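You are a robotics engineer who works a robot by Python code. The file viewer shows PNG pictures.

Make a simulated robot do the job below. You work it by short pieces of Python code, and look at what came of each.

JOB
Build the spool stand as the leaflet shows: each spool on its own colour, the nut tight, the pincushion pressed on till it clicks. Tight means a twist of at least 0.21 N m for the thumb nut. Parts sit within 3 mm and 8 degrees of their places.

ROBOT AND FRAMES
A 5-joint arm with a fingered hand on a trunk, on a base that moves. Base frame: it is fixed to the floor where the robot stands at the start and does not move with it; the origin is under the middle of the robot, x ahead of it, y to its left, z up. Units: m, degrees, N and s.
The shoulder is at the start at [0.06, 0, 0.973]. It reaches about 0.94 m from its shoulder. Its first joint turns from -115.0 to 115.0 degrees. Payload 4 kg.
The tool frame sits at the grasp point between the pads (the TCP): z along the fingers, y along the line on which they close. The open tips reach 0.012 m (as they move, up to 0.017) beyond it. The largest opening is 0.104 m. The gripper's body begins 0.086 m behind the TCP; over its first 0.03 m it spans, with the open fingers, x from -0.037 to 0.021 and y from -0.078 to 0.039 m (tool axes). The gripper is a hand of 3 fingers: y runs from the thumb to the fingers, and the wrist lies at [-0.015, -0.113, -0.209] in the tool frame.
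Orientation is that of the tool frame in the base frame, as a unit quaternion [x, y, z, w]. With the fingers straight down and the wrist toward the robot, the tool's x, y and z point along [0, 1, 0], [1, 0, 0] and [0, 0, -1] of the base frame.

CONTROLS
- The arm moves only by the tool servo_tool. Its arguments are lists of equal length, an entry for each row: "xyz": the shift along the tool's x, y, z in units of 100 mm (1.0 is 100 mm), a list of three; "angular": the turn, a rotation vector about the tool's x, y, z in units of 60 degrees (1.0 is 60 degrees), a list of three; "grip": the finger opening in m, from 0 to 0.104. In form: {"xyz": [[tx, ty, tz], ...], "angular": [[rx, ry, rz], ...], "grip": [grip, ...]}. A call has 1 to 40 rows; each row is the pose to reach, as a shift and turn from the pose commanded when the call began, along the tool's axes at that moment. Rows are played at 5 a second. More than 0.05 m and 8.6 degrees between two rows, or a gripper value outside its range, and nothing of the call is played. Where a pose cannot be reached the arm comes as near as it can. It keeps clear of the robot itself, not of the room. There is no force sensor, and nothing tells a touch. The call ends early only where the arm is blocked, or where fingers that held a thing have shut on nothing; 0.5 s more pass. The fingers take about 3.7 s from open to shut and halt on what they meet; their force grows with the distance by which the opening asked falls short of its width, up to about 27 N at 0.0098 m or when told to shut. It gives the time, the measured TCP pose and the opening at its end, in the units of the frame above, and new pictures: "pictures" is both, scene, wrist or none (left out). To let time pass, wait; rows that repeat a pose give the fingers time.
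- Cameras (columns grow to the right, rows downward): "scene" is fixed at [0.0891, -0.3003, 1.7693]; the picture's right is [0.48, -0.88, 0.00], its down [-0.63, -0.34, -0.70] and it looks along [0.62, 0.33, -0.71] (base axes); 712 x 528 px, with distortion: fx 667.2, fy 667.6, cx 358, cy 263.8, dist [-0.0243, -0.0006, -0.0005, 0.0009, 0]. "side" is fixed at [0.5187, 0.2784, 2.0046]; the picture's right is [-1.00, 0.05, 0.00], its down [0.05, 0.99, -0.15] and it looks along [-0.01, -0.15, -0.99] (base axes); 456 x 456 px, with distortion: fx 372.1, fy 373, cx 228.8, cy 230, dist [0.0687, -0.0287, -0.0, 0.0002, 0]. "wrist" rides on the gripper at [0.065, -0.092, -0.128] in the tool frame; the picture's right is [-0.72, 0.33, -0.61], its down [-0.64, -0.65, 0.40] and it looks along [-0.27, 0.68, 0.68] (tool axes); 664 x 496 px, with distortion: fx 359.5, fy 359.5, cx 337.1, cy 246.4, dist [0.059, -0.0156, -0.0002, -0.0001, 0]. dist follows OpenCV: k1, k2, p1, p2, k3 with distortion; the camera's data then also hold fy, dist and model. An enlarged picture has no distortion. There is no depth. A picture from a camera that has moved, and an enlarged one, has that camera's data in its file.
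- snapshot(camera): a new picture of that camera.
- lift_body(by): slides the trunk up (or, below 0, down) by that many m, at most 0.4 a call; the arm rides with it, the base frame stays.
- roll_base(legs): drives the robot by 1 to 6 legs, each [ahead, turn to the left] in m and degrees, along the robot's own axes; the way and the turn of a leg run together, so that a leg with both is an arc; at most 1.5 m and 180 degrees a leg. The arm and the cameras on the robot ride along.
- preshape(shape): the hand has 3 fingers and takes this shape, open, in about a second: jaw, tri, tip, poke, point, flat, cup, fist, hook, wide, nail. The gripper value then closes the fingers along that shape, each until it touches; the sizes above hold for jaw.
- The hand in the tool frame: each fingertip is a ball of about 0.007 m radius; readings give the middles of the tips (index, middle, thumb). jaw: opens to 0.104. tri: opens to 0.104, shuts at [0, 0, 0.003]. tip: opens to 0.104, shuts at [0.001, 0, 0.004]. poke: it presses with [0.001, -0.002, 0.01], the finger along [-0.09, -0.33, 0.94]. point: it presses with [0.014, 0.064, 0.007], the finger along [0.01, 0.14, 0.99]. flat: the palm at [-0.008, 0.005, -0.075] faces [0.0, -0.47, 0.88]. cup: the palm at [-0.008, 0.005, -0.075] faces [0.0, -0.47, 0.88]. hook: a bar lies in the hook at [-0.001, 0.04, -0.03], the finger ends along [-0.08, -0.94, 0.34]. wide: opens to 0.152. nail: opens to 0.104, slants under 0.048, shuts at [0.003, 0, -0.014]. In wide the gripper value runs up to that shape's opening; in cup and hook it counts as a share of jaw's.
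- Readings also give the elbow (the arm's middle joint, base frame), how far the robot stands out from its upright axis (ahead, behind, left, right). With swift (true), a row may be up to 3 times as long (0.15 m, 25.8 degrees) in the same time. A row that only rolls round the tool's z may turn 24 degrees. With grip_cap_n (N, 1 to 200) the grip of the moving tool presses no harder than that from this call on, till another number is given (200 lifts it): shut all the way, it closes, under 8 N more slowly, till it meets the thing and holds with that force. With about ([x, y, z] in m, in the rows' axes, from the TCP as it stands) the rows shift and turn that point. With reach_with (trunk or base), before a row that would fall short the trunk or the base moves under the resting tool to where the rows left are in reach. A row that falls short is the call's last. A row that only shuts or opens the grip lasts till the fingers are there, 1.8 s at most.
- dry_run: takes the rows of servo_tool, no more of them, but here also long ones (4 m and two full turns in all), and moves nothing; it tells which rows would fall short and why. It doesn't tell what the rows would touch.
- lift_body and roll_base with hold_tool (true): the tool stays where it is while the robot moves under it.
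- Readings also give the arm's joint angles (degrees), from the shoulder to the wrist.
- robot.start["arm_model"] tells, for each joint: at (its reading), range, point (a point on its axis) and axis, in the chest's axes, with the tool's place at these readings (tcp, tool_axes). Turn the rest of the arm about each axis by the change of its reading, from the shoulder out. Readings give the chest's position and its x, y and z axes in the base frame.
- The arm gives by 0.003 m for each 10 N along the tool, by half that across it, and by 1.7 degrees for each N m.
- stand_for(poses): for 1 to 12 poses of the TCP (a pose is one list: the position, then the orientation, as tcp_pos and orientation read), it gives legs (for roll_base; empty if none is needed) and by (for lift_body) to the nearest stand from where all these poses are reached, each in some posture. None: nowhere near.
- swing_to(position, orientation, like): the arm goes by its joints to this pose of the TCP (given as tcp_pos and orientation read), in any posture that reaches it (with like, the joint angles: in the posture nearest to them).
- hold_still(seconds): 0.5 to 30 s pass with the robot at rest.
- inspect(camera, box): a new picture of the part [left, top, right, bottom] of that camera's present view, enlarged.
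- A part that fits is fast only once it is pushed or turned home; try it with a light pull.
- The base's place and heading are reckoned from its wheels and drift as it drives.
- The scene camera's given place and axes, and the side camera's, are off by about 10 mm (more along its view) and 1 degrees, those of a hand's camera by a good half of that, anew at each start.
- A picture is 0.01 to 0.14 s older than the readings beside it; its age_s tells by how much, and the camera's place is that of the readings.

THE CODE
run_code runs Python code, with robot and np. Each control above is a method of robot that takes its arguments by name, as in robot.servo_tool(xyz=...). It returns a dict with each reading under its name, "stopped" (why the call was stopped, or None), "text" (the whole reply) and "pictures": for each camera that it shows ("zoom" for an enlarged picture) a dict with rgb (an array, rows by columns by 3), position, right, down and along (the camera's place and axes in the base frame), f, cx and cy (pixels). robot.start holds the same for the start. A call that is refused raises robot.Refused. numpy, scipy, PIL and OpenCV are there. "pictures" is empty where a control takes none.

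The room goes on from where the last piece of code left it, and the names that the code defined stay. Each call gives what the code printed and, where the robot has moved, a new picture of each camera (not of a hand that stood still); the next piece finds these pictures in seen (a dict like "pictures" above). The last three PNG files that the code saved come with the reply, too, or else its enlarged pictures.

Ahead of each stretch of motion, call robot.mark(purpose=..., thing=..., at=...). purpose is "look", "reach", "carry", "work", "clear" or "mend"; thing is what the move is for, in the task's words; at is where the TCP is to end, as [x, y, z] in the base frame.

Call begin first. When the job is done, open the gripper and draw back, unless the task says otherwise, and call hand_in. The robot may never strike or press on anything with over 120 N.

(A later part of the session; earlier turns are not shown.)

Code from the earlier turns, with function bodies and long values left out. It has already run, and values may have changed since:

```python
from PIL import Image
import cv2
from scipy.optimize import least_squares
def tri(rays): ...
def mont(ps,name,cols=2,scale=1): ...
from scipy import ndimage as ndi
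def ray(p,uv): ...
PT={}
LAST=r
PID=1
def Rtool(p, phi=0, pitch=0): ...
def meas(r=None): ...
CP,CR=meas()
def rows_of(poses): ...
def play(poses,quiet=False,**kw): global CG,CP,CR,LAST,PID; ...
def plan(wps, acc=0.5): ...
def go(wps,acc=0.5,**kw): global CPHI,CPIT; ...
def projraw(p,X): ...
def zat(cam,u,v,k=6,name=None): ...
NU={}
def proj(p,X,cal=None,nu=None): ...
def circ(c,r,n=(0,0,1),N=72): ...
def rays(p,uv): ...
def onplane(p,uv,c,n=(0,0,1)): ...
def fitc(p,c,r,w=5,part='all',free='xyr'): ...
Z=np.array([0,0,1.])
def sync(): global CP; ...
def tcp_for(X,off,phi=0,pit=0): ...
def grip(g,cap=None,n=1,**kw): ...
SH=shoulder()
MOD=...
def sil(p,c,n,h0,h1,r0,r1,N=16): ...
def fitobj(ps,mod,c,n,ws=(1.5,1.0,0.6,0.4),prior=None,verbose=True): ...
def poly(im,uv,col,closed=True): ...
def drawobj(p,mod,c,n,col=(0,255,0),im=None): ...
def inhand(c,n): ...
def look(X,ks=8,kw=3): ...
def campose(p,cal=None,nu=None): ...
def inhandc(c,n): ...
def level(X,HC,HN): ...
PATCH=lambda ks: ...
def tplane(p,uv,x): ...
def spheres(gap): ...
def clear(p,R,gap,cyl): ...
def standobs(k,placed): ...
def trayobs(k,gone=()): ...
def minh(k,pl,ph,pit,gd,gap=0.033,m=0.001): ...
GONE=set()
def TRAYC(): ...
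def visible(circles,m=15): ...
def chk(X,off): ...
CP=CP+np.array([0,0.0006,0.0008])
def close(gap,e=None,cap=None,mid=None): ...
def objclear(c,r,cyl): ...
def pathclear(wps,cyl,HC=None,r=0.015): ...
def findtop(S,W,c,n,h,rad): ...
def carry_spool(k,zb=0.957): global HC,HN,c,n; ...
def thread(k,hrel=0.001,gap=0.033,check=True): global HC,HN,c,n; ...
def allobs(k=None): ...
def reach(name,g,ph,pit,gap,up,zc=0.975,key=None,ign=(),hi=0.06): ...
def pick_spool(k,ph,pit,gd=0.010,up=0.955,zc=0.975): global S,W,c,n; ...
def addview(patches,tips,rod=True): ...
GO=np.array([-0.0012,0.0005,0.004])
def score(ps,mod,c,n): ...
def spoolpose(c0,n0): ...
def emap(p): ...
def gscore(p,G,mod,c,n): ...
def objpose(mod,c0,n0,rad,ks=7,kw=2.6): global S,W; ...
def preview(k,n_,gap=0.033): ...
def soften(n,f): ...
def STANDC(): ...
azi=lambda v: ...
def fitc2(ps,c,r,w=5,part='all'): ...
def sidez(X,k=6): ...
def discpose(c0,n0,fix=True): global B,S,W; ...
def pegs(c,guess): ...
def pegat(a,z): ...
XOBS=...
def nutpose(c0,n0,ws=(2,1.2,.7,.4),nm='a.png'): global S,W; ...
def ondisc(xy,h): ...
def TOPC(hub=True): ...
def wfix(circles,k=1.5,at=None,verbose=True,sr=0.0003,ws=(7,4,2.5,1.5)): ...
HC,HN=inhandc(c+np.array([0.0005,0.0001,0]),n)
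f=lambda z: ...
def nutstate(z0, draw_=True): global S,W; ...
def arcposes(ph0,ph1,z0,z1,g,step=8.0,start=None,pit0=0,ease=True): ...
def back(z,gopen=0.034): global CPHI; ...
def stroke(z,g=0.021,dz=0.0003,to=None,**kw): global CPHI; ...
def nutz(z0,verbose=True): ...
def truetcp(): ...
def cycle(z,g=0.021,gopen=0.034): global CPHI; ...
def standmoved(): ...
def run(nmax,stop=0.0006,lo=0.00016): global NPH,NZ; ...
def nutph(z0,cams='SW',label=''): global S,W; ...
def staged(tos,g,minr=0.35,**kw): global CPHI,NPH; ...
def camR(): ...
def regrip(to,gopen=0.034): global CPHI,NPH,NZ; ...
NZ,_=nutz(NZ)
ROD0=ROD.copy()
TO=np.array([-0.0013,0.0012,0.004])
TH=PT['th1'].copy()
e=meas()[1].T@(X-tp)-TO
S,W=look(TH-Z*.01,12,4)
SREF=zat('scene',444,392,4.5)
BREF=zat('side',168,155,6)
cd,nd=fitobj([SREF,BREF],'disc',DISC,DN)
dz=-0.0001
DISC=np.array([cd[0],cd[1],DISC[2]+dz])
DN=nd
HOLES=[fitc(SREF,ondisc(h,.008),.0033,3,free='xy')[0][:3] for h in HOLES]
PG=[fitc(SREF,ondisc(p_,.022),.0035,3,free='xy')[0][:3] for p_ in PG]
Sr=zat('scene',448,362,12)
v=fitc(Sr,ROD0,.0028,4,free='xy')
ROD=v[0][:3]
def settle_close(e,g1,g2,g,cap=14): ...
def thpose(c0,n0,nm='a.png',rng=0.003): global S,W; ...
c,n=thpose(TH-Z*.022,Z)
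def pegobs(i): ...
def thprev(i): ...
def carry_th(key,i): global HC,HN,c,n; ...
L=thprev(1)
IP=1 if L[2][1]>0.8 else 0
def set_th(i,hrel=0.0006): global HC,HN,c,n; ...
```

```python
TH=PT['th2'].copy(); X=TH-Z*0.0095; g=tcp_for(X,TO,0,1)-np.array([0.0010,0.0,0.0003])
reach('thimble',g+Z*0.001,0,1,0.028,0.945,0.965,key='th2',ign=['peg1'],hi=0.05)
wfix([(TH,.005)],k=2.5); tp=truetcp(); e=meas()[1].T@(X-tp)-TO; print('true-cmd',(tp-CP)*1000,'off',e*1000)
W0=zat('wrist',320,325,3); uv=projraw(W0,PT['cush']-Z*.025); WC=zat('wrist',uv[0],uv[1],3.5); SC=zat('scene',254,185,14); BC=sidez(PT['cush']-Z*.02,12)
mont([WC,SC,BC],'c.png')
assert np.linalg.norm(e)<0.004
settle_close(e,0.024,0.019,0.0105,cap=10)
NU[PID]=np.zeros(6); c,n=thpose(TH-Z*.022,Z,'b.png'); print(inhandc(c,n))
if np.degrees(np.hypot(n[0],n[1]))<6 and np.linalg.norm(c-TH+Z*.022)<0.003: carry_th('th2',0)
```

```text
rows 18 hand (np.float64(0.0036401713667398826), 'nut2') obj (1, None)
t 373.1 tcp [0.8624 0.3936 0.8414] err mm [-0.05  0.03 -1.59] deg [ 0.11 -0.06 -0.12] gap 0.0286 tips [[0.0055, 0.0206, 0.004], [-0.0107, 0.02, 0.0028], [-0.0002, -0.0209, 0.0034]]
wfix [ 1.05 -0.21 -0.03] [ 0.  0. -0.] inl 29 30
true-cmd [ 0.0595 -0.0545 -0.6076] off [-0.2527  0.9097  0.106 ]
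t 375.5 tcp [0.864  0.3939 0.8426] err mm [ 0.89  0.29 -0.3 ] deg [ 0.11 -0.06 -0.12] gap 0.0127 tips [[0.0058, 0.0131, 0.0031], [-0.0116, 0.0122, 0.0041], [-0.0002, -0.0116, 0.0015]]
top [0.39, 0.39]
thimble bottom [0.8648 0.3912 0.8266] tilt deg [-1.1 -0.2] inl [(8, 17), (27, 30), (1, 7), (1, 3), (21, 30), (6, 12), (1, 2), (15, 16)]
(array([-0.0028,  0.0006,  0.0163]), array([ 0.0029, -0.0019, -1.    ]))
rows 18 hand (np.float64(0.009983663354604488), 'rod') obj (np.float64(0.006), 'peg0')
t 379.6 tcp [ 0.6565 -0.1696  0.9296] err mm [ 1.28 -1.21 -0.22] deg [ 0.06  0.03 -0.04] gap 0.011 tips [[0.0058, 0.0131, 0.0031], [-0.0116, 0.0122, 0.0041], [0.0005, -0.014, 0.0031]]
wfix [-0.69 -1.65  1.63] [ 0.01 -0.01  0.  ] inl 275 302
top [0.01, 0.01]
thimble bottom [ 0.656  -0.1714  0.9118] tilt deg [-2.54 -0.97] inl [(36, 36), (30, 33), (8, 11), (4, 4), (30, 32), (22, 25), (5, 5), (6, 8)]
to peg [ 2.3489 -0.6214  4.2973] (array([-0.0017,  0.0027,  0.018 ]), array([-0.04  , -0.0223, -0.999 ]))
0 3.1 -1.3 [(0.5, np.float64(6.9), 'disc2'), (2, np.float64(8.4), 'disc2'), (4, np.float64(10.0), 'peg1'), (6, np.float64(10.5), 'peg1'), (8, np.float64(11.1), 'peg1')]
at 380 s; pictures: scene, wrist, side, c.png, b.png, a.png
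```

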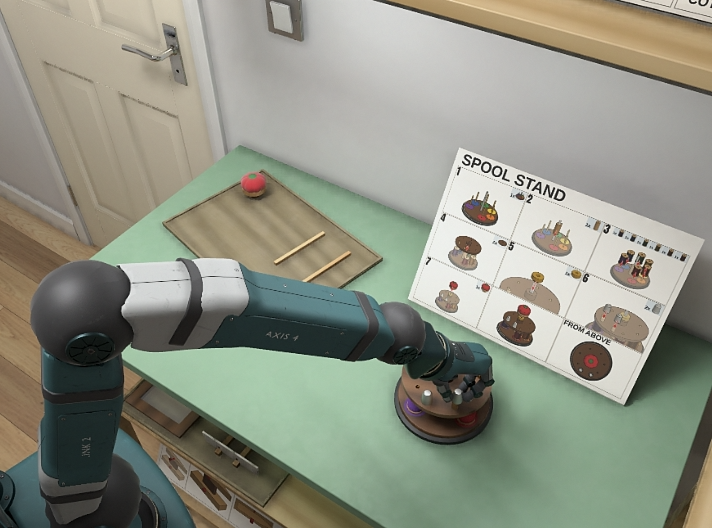

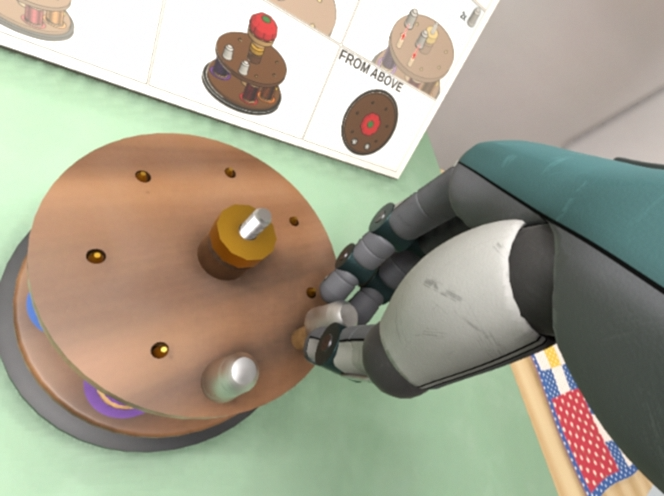

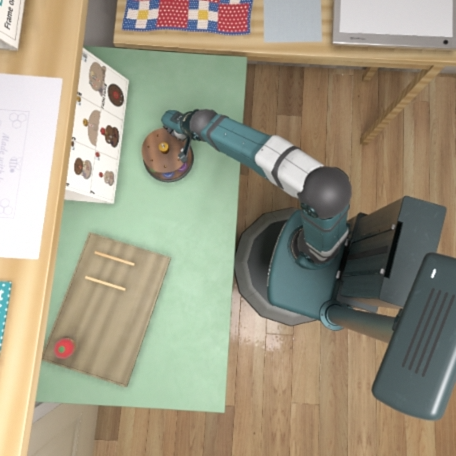

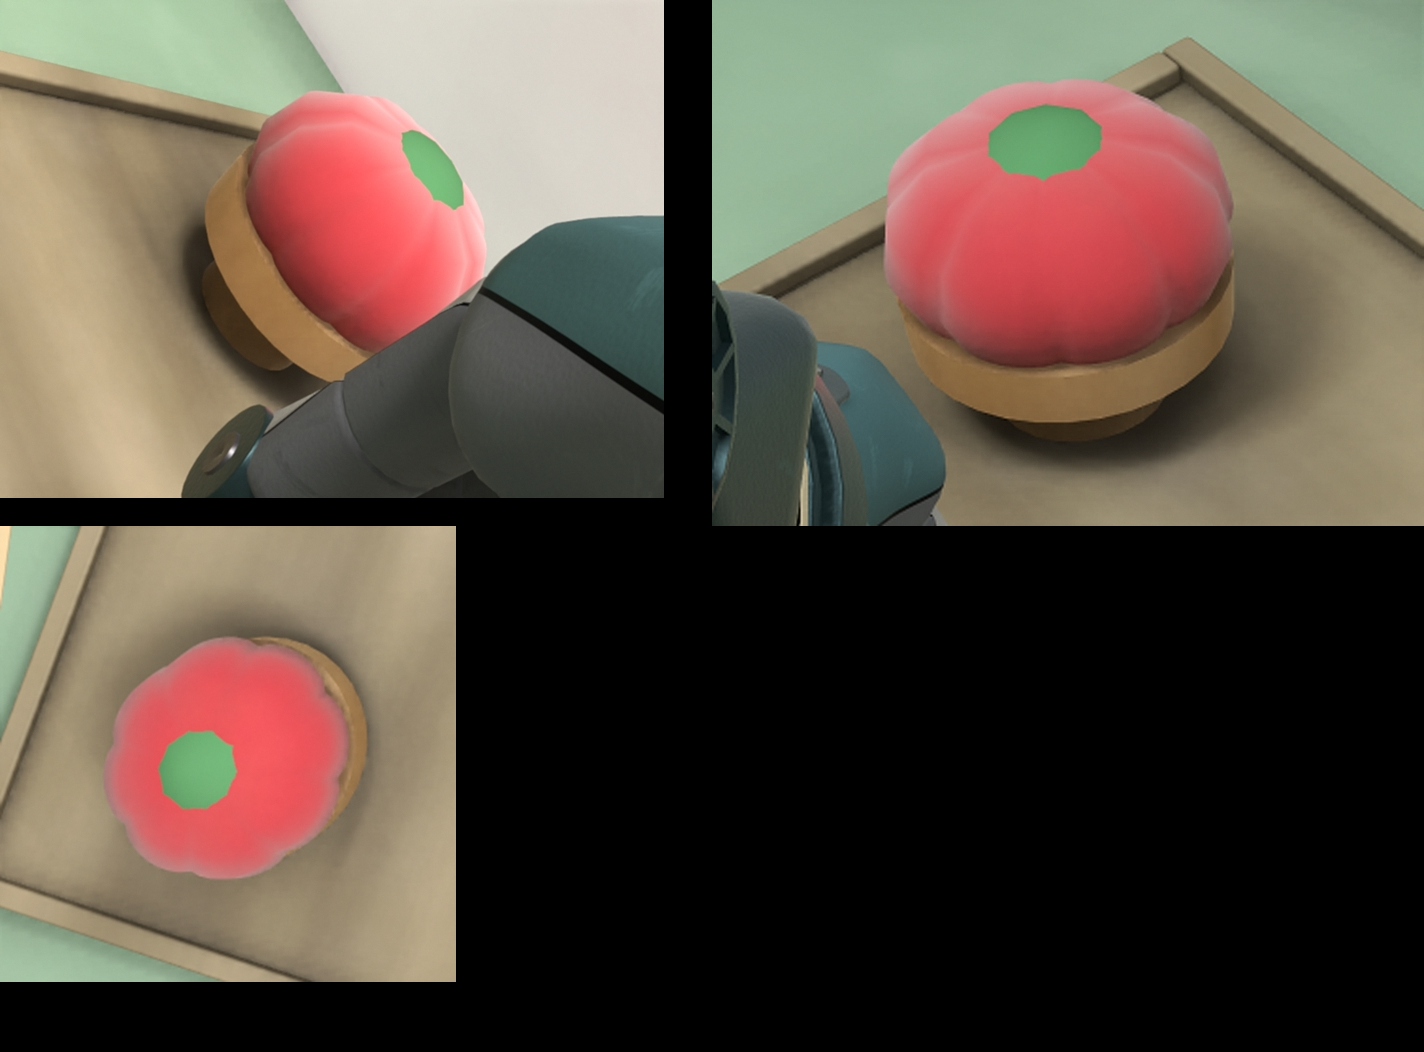

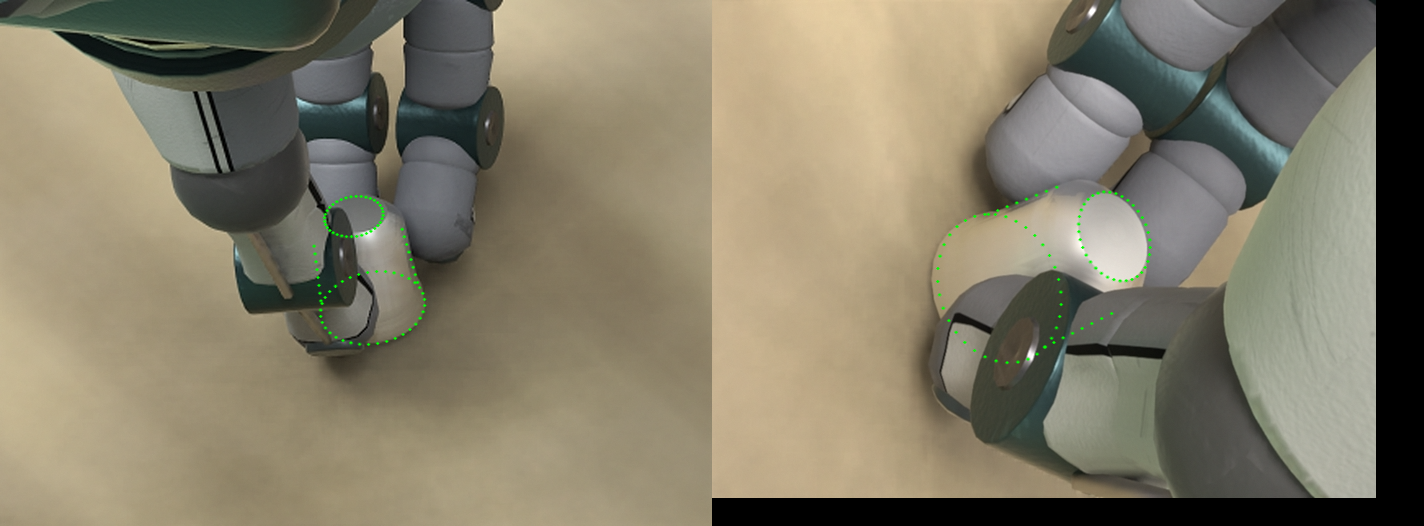

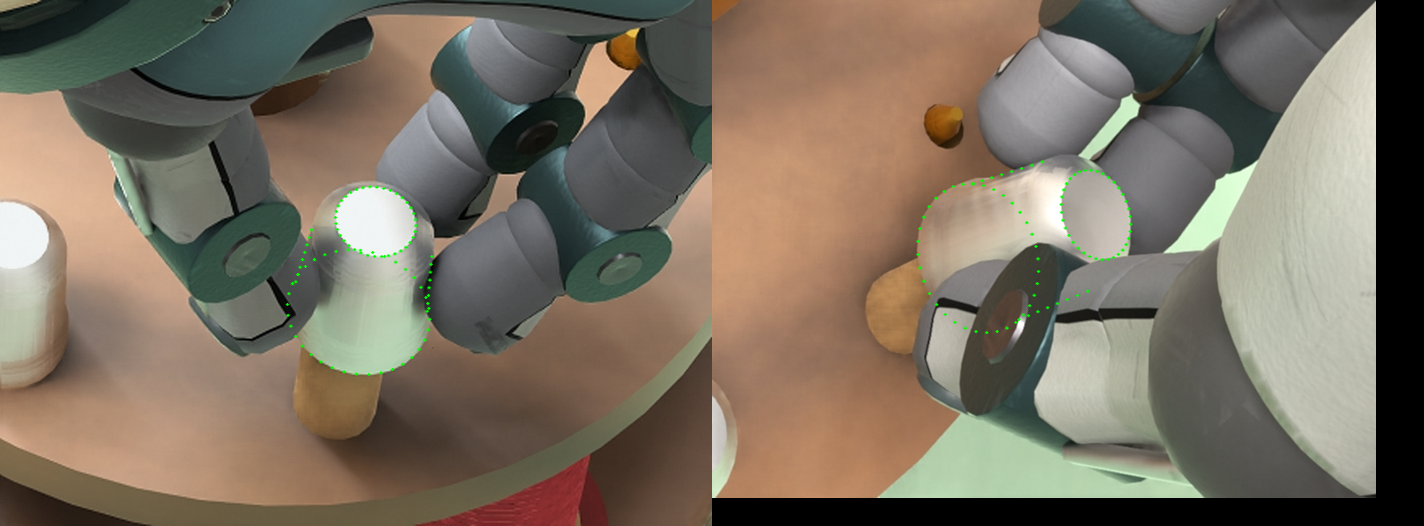

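```python
set_th(0)
CU=PT['cush'].copy(); ZF=PT['green'][2]-.042; cb=np.array([CU[0],CU[1],ZF]); print(CU,ZF)
for nm,h,r in[('dish bottom',.016,.028),('dish top',.025,.028),('foot',0,.016)]:
    for p in(SC,WC):
        v=fitc(p,cb+Z*h,r,10,'near','zr'); print(nm,p['cam'],'h %.4f r %.4f'%(v[0][2]-ZF,v[0][3]),v[1:])
print(fitc(SC,CU,.009,6,free='r'),fitc(BC,CU,.009,6,free='r'))
```

```text
t 381.3 tcp [ 0.6548 -0.1692  0.9123] err mm [ 0.86 -1.63  0.23] deg [-0.01 -0.15 -0.05] gap 0.0109 tips [[0.0059, 0.0129, 0.0042], [-0.0116, 0.0122, 0.0041], [0.0016, -0.0118, 0.0031]]
wfix [-0.18 -0.12  0.84] [-0.01 -0.01  0.01] inl 253 284
top [0.01, 0.01]
thimble bottom [ 0.6527 -0.1711  0.8954] tilt deg [4.42 0.76] inl [(36, 36), (30, 30), (6, 13), (1, 3), (26, 29), (17, 20), (0, 2), (13, 14)]
above disc [-0.988  -0.3079  1.9355]
t 382.4 tcp [ 0.6546 -0.1692  0.9125] err mm [ 0.66 -1.63  0.43] deg [-0.01 -0.15 -0.05] gap 0.0205 tips [[0.0058, 0.0176, 0.0041], [-0.0112, 0.0182, 0.0038], [0.0001, -0.0185, 0.0024]]
wfix [-0.23 -0.11  0.79] [-0.01 -0.    0.01] inl 247 274
top [0.01, 0.01]
thimble bottom [ 0.6529 -0.1708  0.8935] tilt deg [-0.24 -0.07] inl [(36, 36), (34, 36), (1, 3), (15, 15), (33, 34), (23, 24), (2, 3), (13, 14)]
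seated [-0.8227 -0.0723 -0.0319]
[1.0081 0.4385 0.8759] 0.8259332142599422
dish bottom scene h 0.0138 r 0.0259 (35, 0.059)
dish bottom wrist h 0.0137 r 0.0257 (30, 0.081)
dish top scene h 0.0239 r 0.0269 (31, 0.07)
dish top wrist h 0.0251 r 0.0267 (24, 0.18)
foot scene h -0.0000 r 0.0140 (27, 0.056)
foot wrist h 0.0000 r 0.0140 (35, 0.012)
(array([1.0081, 0.4385, 0.8759, 0.0089]), 66, 0.123) (array([1.0081, 0.4385, 0.8759, 0.009 ]), 67, 0.162)
at 382 s; pictures: scene, wrist, side, b.png, a.png
```

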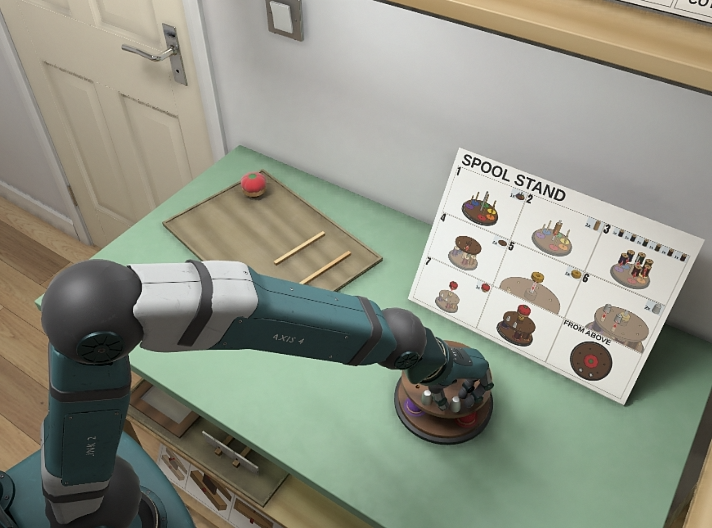

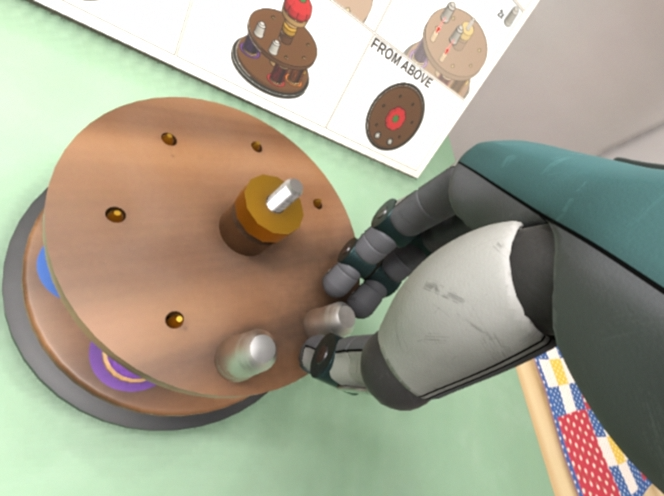

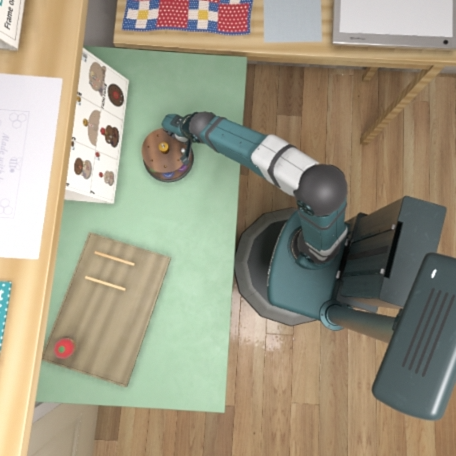

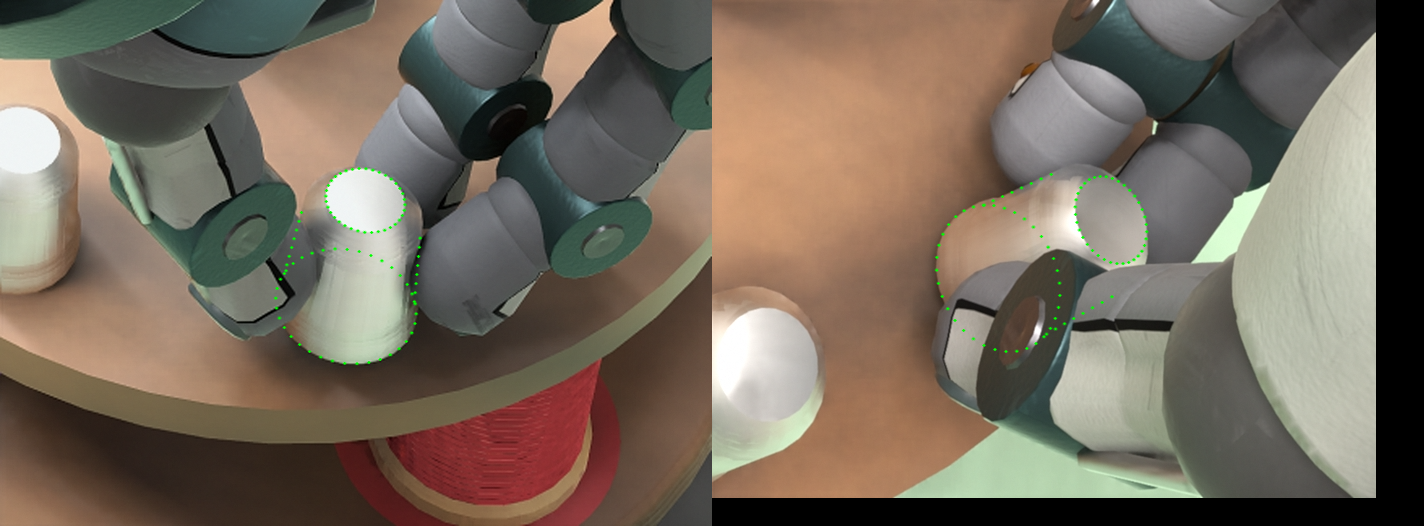

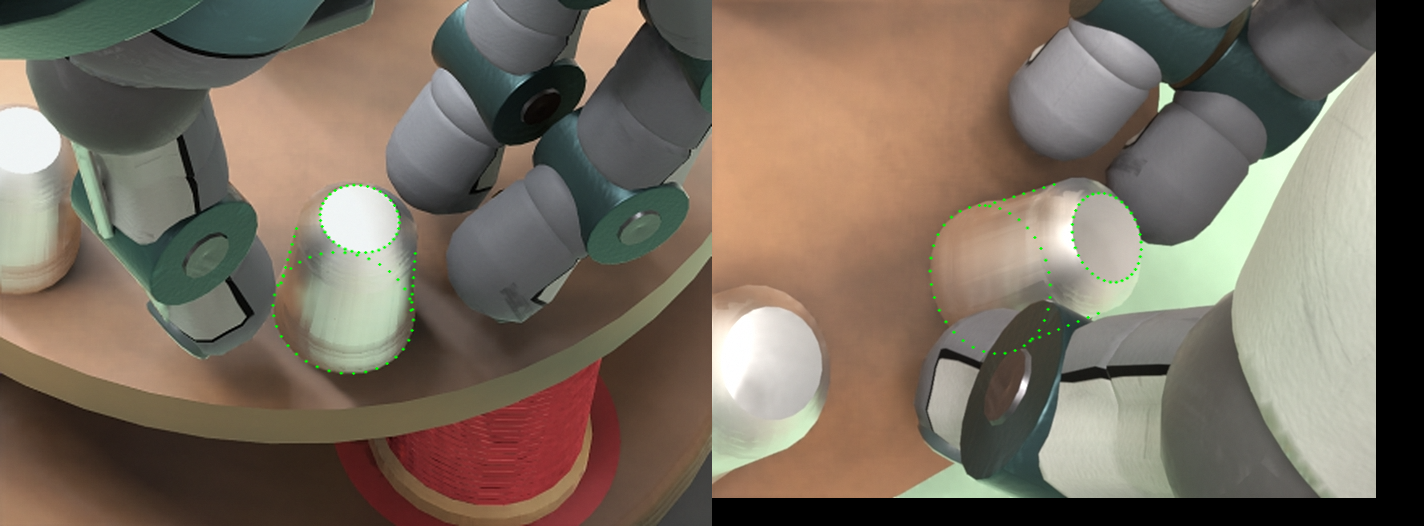

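```python
MOD['cush']=dict(c=[(.050,.009,'all'),(.0138,.0259,'near'),(0,.014,'near')],s=[],h=.05)
LZ=zat('scene',515,324,11,'l.png')
X=cb+Z*0.020; g=tcp_for(X,GO,0,0)-np.array([0.0008,0.0003,0.0003])
a=np.array([CP[0],CP[1],0.968]); b=g+Z*0.06; m=np.array([0.775,0.13,0.96])
wps=[dict(p=a,v=0.15,b=0.02),dict(p=m,b=0.12,g=0.068,phi=0,pit=0),dict(p=b,b=0.02),dict(p=g+Z*0.001,v=0.07)]
poses,_=plan(wps); t=robot.dry_run(**rows_of(poses))['text']; print(t)
ob=allobs('cush'); ob['cush']=(CU[0],CU[1],CU[2]-0.005,0.028)
assert 'every row' in t and pathclear(wps,ob)>0.0
robot.mark(purpose='reach',thing='pincushion',at=list(map(float,g)))
go(wps)
wfix([(CU,.009)],k=2.5); tp=truetcp(); e=meas()[1].T@(X-tp)-GO; print('true-cmd',(tp-CP)*1000,'off',e*1000)
S,W=look(cb+Z*.025,7,2.2); mont([drawobj(S,'cush',cb,Z),drawobj(W,'cush',cb,Z)],'a.png')
```

```text
every row is in reach
fingertips at the last pose, as now bent (base frame): [[1.022, 0.45, 0.846], [1.028, 0.434, 0.846], [0.99, 0.433, 0.847]]
rows 22 hand (np.float64(0.004232924293054102), 'peg0') obj (1, None)
t 387.2 tcp [1.0075 0.4391 0.8491] err mm [ 1.03 -0.1  -1.53] deg [0.16 0.03 0.05] gap 0.0688 tips [[0.0062, 0.0411, 0.0042], [-0.011, 0.0406, 0.0039], [-0.0013, -0.0424, 0.0025]]
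wfix [-0.33  0.13 -1.84] [0. 0. 0.] inl 43 53
true-cmd [-0.2801  0.0685  1.6799] off [-0.1267  1.1164  2.3748]
at 387 s; pictures: scene, wrist, side, l.png, a.png
```

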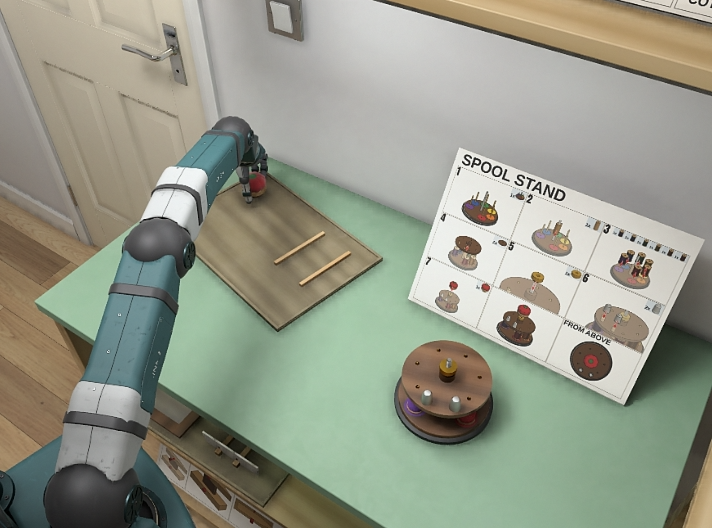

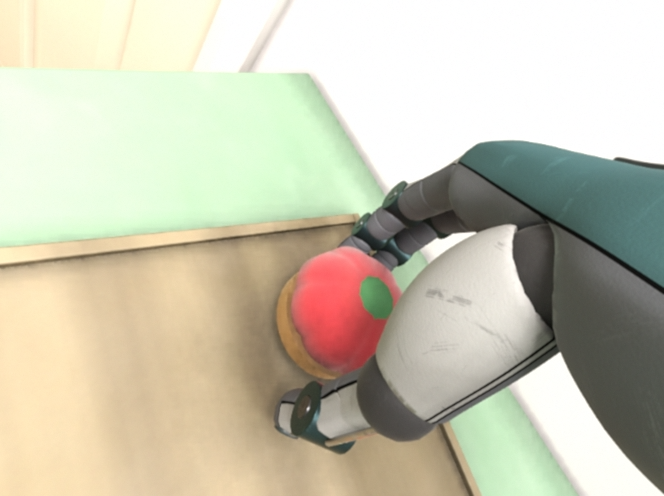

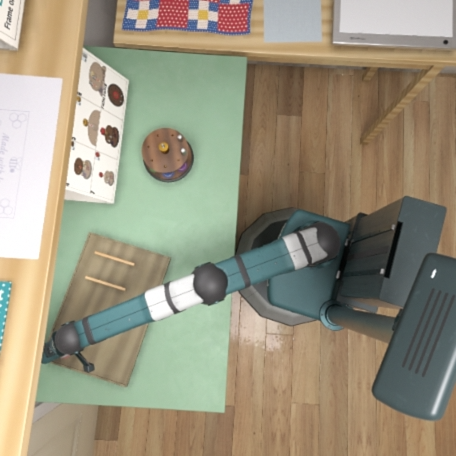

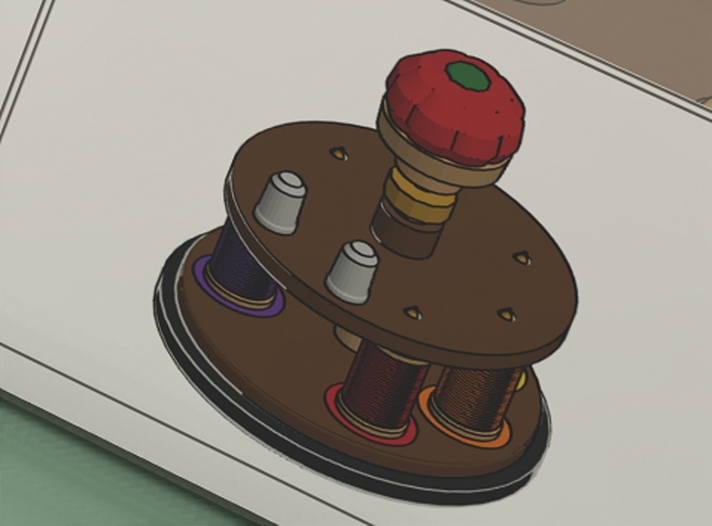

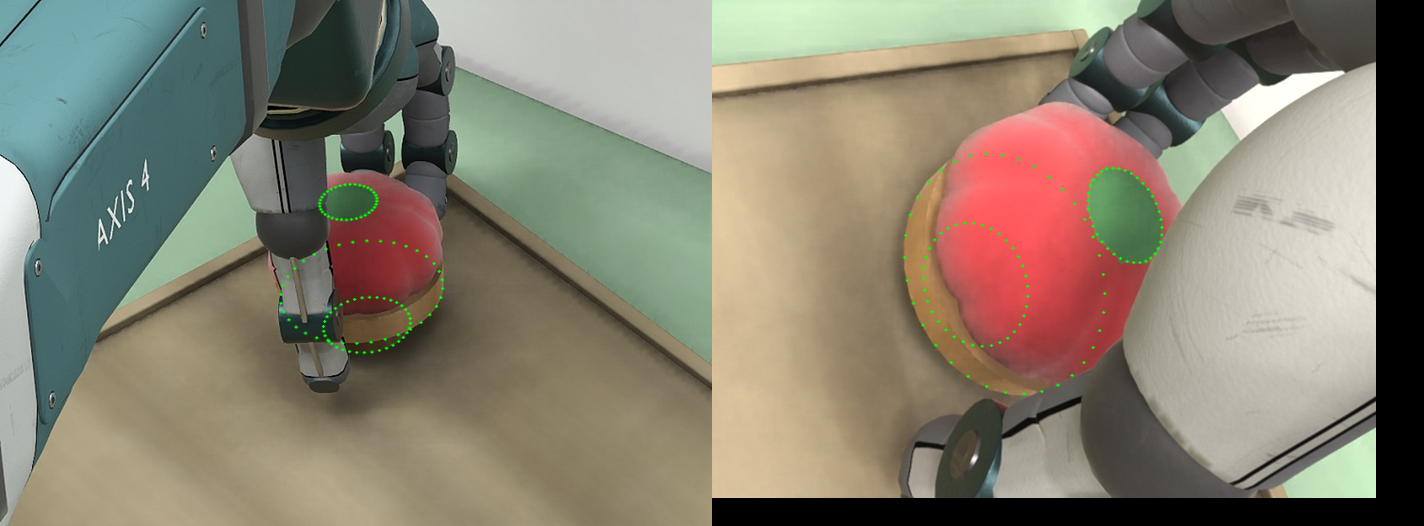

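```python
Sr=zat('scene',448,362,12); v=fitc(Sr,ROD,.0028,3,free='xy'); print('rod',(v[0][:3]-ROD)*1000,v[1:]); print(nutz(NZ))
settle_close(e*[1,0.7,0.55],0.063,0.058,0.0475,cap=16)
def cupose(c0,n0,nm='a.png',ws=(2.5,1.5,1,.6)):
    global S,W
    S,W=look(c0+n0*.022,7,2.2); rs=[]
    for p in(S,W):
        X=c0+n0*.05; o,R=campose(p); k=p['f']/((X-o)@R[:,2]); uv=proj(p,X); im=p['rgb'].astype(int); yy,xx=np.mgrid[:im.shape[0],:im.shape[1]]
        m=(im[...,1]>im[...,0]*1.3)&(im[...,1]>im[...,2]*1.2)&(np.hypot(xx-uv[0],yy-uv[1])<0.014*k); lab,nl=ndi.label(m)
        if nl: m=lab==1+np.argmax(ndi.sum(m,lab,range(1,nl+1))); rs.append(ray(p,(xx[m].mean(),yy[m].mean())))
    cands=[(c0,n0)]
    if len(rs)==2:
        top,e=tri(rs); mid=c0+n0*.02; n1=(top-mid)/np.linalg.norm(top-mid); cands+=[(top-n0*.05,n0),(top-n1*.05,n1)]
    res=[]
    for cc,nn in cands:
        c,n=fitobj([S,W],'cush',cc,nn,ws=ws,verbose=False); res.append((score([S,W],'cush',c,n),c,n))
    print([int(r[0]) for r in res]); _,c,n=max(res,key=lambda r:r[0]); c,n=fitobj([S,W],'cush',c,n,ws=(.5,))
    mont([drawobj(S,'cush',c,n),drawobj(W,'cush',c,n)],nm); return c,n
NU[PID]=np.zeros(6); c,n=cupose(cb,Z,'b.png'); print(inhandc(c,n),(c-cb)*1000)
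assert np.degrees(np.hypot(n[0],n[1]))<5 and LAST['finger_gap']>0.046
HC,HN=inhandc(c,n); X=ROD+Z*0.008; h=tcp_for(X,HC); dz=h[2]-X[2]
a=CP+Z*0.06; a[:2]+=(SH[:2]-CP[:2])*0.02
wps=[dict(p=a,b=0.04,v=0.12),dict(p=[0.79,0.13,0.955+dz],b=0.12,v=0.22),dict(p=h+Z*0.015,b=0.02,v=0.2),dict(p=h,v=0.06)]
GONE.add('cush'); assert pathclear(wps,allobs('cush'),HC,0.027)>0.005
robot.mark(purpose='carry',thing='pincushion',at=list(map(float,h-Z*0.014)))
go(wps)
wfix(TOPC(False)); c,n=cupose(CP+CR@HC,CR@HN); print(inhandc(c,n),(c-ROD)*1000,(truetcp()-CP)*1000)
```

```text
rod [ 0.013  -0.0073  0.    ] (44, 0.079)
nut above hub -0.189 mm phase 1.16 inl 251
(np.float64(0.9073100597641178), np.float64(1.1614488093416022))
t 389.1 tcp [1.0076 0.4403 0.8481] err mm [ 0.59  1.01 -1.23] deg [0.16 0.03 0.05] gap 0.0471 tips [[0.0053, 0.0308, 0.0038], [-0.0104, 0.0312, 0.0043], [0.0, -0.032, 0.0029]]
[107, 106, 108]
cush bottom [1.0071 0.4385 0.8256] tilt deg [ 1.04 -0.42] inl [(44, 56), (16, 25), (16, 22), (36, 58), (21, 23), (4, 7)]
(array([-0.0008, -0.0002,  0.0237]), array([-0.0128,  0.0148, -0.9998])) [-1.0184 -0.0586 -0.3117]
rows 20 hand (np.float64(0.03181028023442659), 'rod') obj (np.float64(0.008), 'rod')
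t 393.6 tcp [ 0.7036 -0.1383  0.9689] err mm [ 1.73 -0.27 -0.3 ] deg [-0.05  0.1   0.07] gap 0.0484 tips [[0.0053, 0.0308, 0.0038], [-0.0104, 0.0312, 0.0043], [-0.0002, -0.0327, 0.0032]]
wfix [-1.1  -0.41  0.17] [-0.01 -0.01  0.01] inl 198 246
[99, 97, 99]
cush bottom [ 0.7013 -0.1392  0.9462] tilt deg [-0.64 -1.51] inl [(53, 71), (24, 26), (2, 6), (39, 52), (19, 23), (5, 7)]
(array([-0.0013,  0.0003,  0.023 ]), array([-0.0277,  0.0073, -0.9996])) [ 0.0518 -0.6454  8.7132] [ 0.7107 -0.733   0.4479]
at 394 s; pictures: scene, wrist, side, b.png, a.png
```

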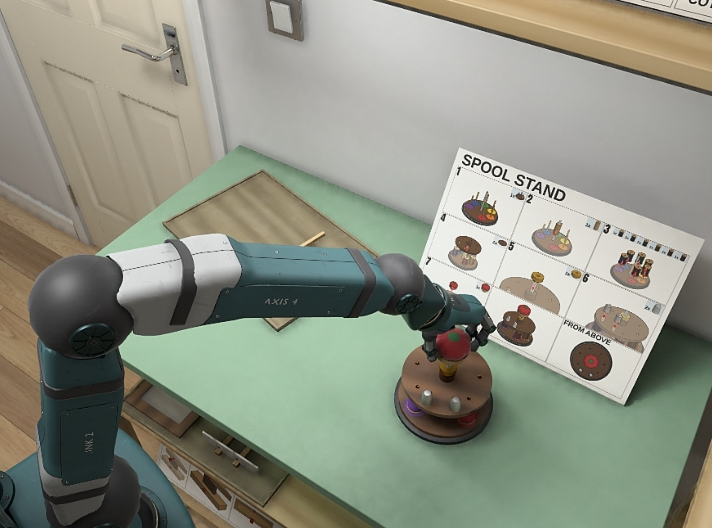

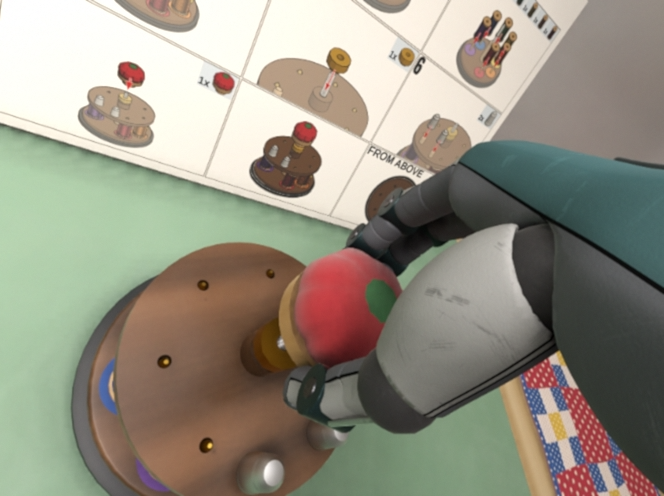

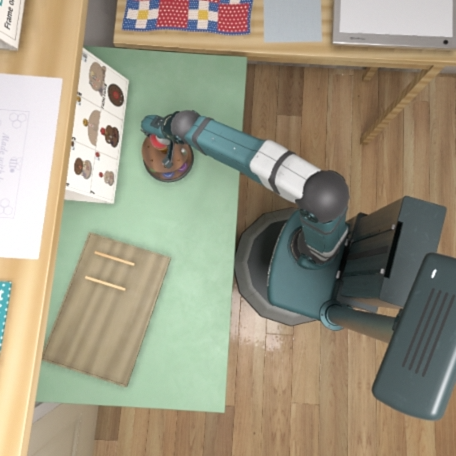

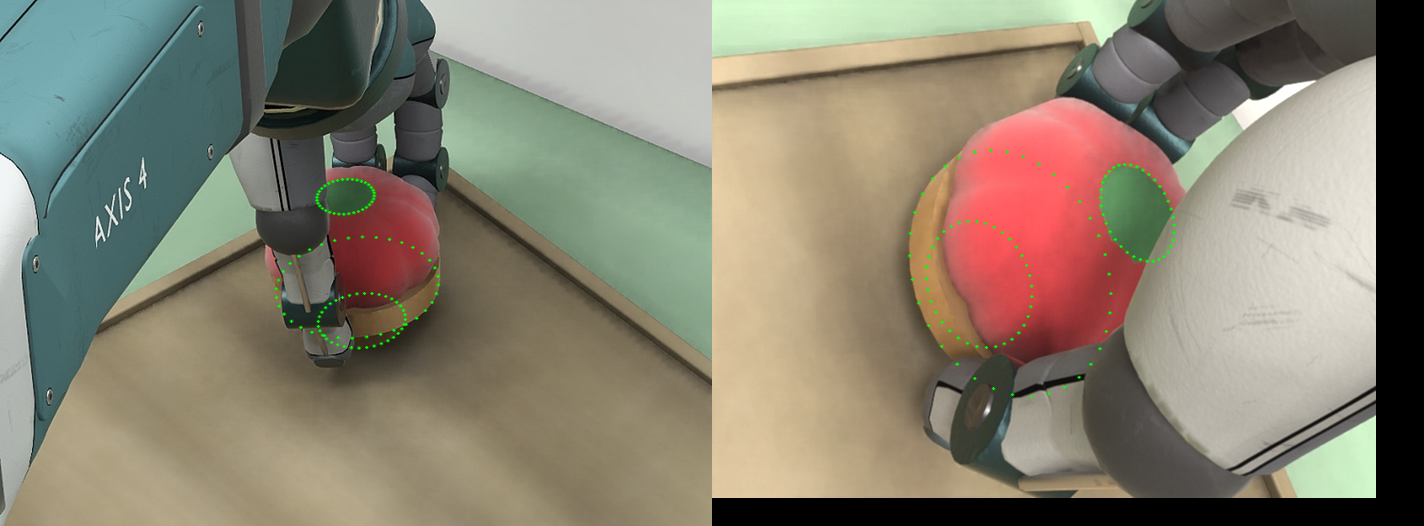

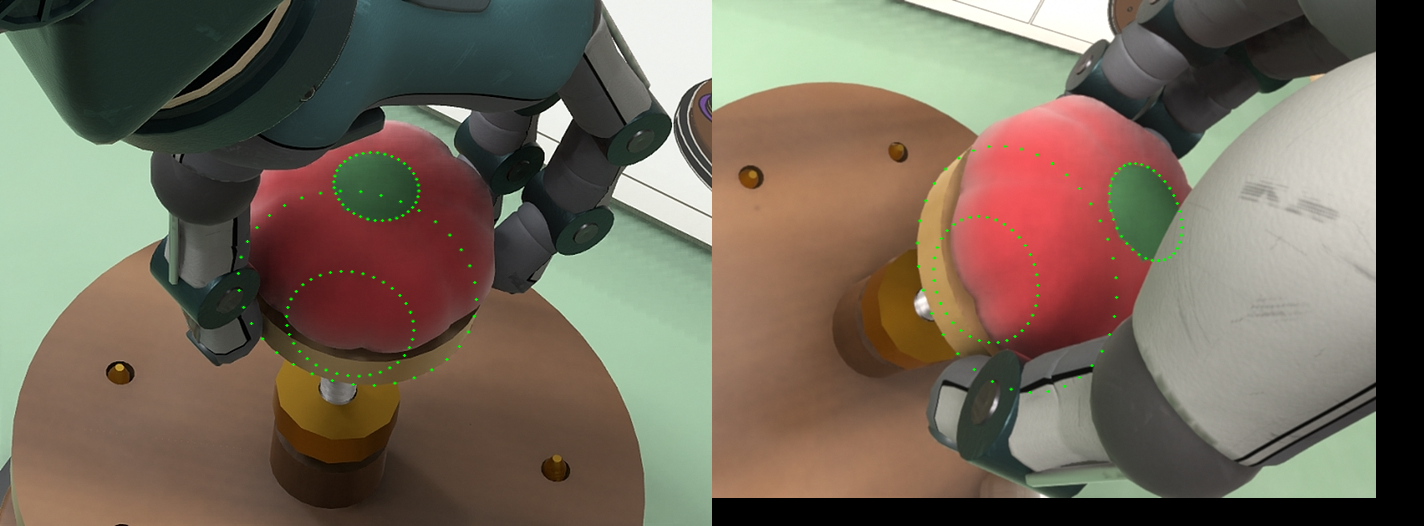

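```python
P3=np.array([PG[1]+Z*.008,PG[0]+Z*.008,HOLES[1],HOLES[5],HOLES[4],HOLES[3],PT['p_purple'],PT['p_red'],PT['p_orange']])-ROD
P2=np.array([(288,180),(361,249),(338,154),(413,313),(506,315),(521,259),(239,285),(372,414),(465,416)],float)
def pj(m,X):
    Xh=np.c_[X,np.ones(len(X))]; return (Xh@m[:8].reshape(2,4).T)/(1+X@m[8:])[:,None]
m0=np.r_[np.linalg.lstsq(np.c_[P3,np.ones(9)],P2,rcond=None)[0].T.ravel(),0,0,0]
s=least_squares(lambda m:np.r_[(pj(m,P3)-P2).ravel(),m[8:]*2],m0); print(s.fun.round(1))
for d in(6,8,10,12,14,16): print(d,pj(s.x,np.array([[0,0,.05-d/1000]])).round(1),'seen (468,76)')
im=cv2.resize(LZ['rgb'],None,fx=2,fy=2,interpolation=cv2.INTER_CUBIC)
for z,r in[(-.030,.013),(-.025,.0137),(-.016,.0137),(-.010,.014),(-.010+.0138,.0259),(-.010+.05,.009)]:
    for uv in pj(s.x,circ([0,0,z],r,N=30)): cv2.circle(im,tuple(int(round((a*2+.5)*16)) for a in uv),16,(0,255,255),-1,cv2.LINE_AA,4)
Image.fromarray(im[60:600,640:1160]).save('l.png')
cc=c.copy(); cc[:2]=ROD[:2]+(c[:2]-ROD[:2])*0.6
HC,HN=inhandc(cc,soften(n,0.7)); ph,pit=level(ROD,HC,HN); fc=lambda z:tcp_for(ROD+Z*z,HC,ph,pit)
go([dict(p=fc(0.002),phi=ph,pit=pit,v=0.025),dict(p=fc(-0.005),v=0.018)])
wfix(TOPC(False)); c,n=cupose(CP+CR@HC,CR@HN); print(inhandc(c,n),(c-ROD)*1000,(truetcp()-CP)*1000)
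```

```text
[ 1.  -0.7  0.1 -0.1 -0.3  0.4 -1.5  0.5  0.2  0.6  0.1 -0.4 -0.4  0.2  0.5  0.2  0.3 -0.7 -0.3  0.4 -0.3]
6 [[468.5  70.5]] seen (468,76)
8 [[466.9  74.3]] seen (468,76)
10 [[465.4  78.2]] seen (468,76)
12 [[463.8  82. ]] seen (468,76)
14 [[462.3  85.9]] seen (468,76)
16 [[460.7  89.7]] seen (468,76)
t 394.6 tcp [ 0.7007 -0.1376  0.9562] err mm [-1.28 -0.4   0.74] deg [ 0.25 -0.07 -0.06] gap 0.0484 tips [[0.0053, 0.0308, 0.0038], [-0.0104, 0.0312, 0.0043], [-0.0002, -0.0327, 0.0032]]
wfix [ 0.56 -0.22 -1.64] [-0.01 -0.01  0.01] inl 194 232
[96, 98, 96]
cush bottom [ 0.7008 -0.1385  0.9332] tilt deg [-0.07 -0.15] inl [(48, 72), (26, 28), (1, 9), (31, 55), (21, 24), (4, 6)]
(array([-0.0013, -0.0003,  0.0223]), array([-0.0222,  0.0057, -0.9997])) [-0.3888  0.1074 -4.294 ] [ 0.11   -0.3329  0.7231]
at 395 s; pictures: scene, wrist, side, l.png, a.png
```

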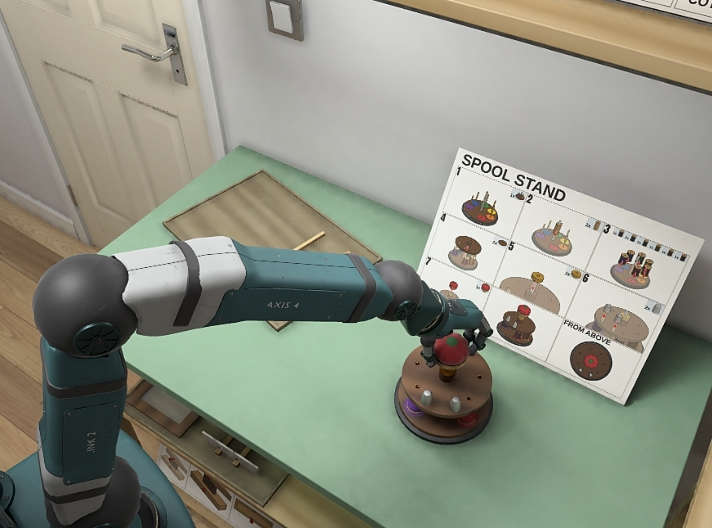

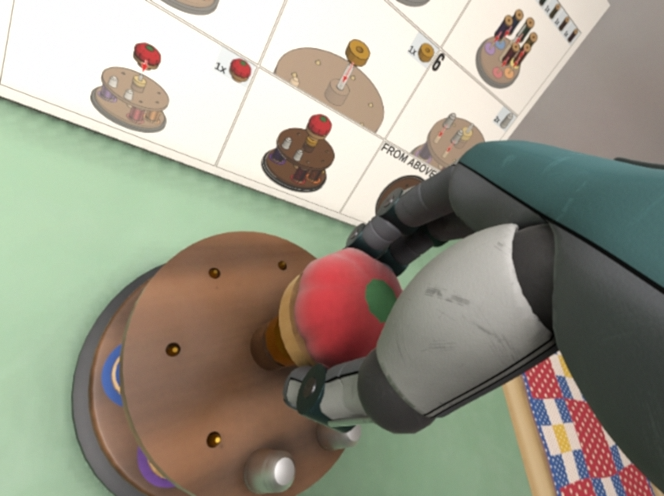

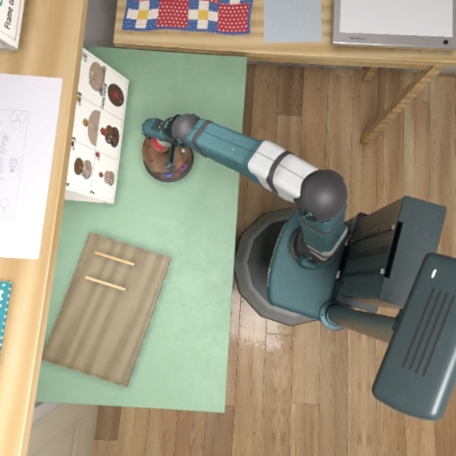

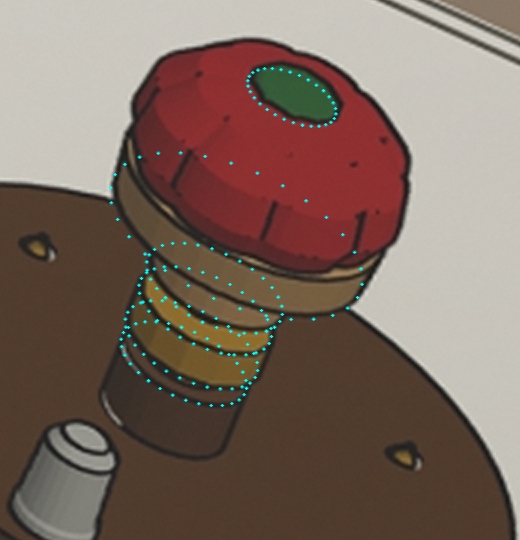

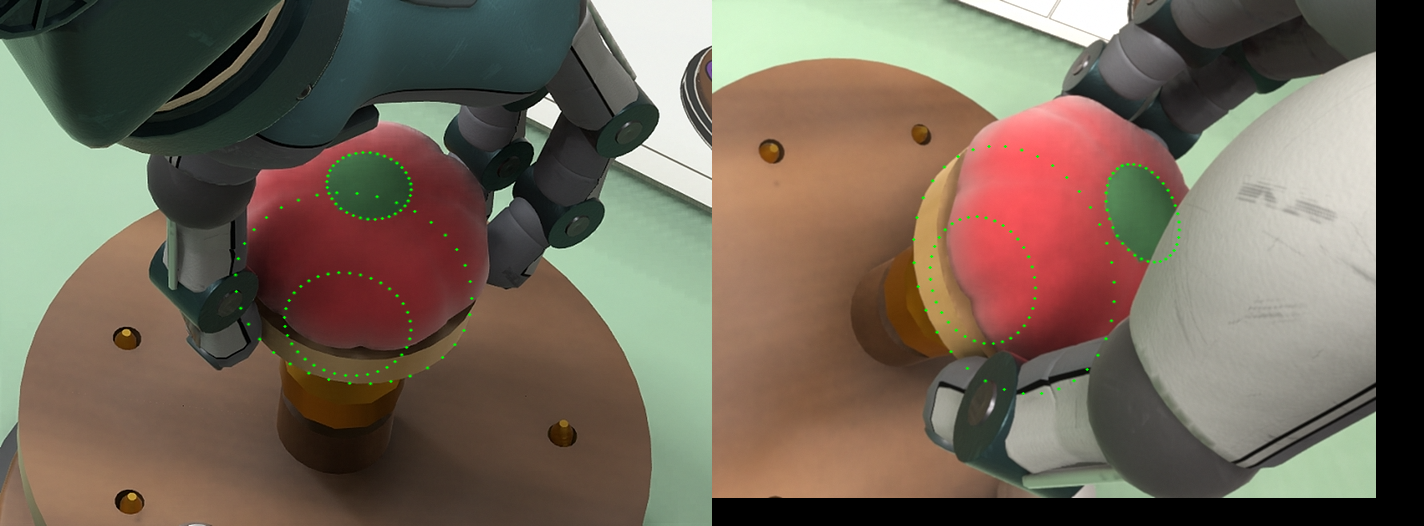

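```python
def custate(zg,label=''):
    global c,n
    wfix(TOPC(False),verbose=False); c,n=cupose(ROD+Z*zg,Z); tp=truetcp()
    print(label,'depth %.2f mm'%((ROD[2]-c[2])*1000),'xy',((c-ROD)[:2]*1000).round(2),'arm give',((tp-CP)*1000).round(2),'foot under tcp %.2f'%((tp[2]-c[2])*1000))
robot.mark(purpose='work',thing='pincushion',at=list(map(float,fc(-0.014))))
poses,_=plan([dict(p=fc(-0.0145),v=0.012)]); play([(CP,CR,0.040)]+[(p,R,0.040) for p,R,g in poses],grip_cap_n=200)
custate(-0.008)
```

```text
t 396.3 tcp [ 0.7027 -0.1378  0.9496] err mm [ 0.72 -0.6   3.64] deg [-0.11 -0.12 -0.16] gap 0.0447 tips [[0.0054, 0.0302, 0.0044], [-0.0106, 0.0298, 0.0026], [0.0002, -0.0303, 0.0036]]
[103, 105, 105]
cush bottom [ 0.7012 -0.1386  0.9285] tilt deg [ 0.15 -0.23] inl [(56, 71), (26, 29), (1, 7), (35, 51), (20, 21), (3, 7)]
 depth 8.98 mm xy [-0.02 -0.04] arm give [ 0.81 -0.31  4.83] foot under tcp 22.27
at 396 s; pictures: scene, wrist, side, a.png
```

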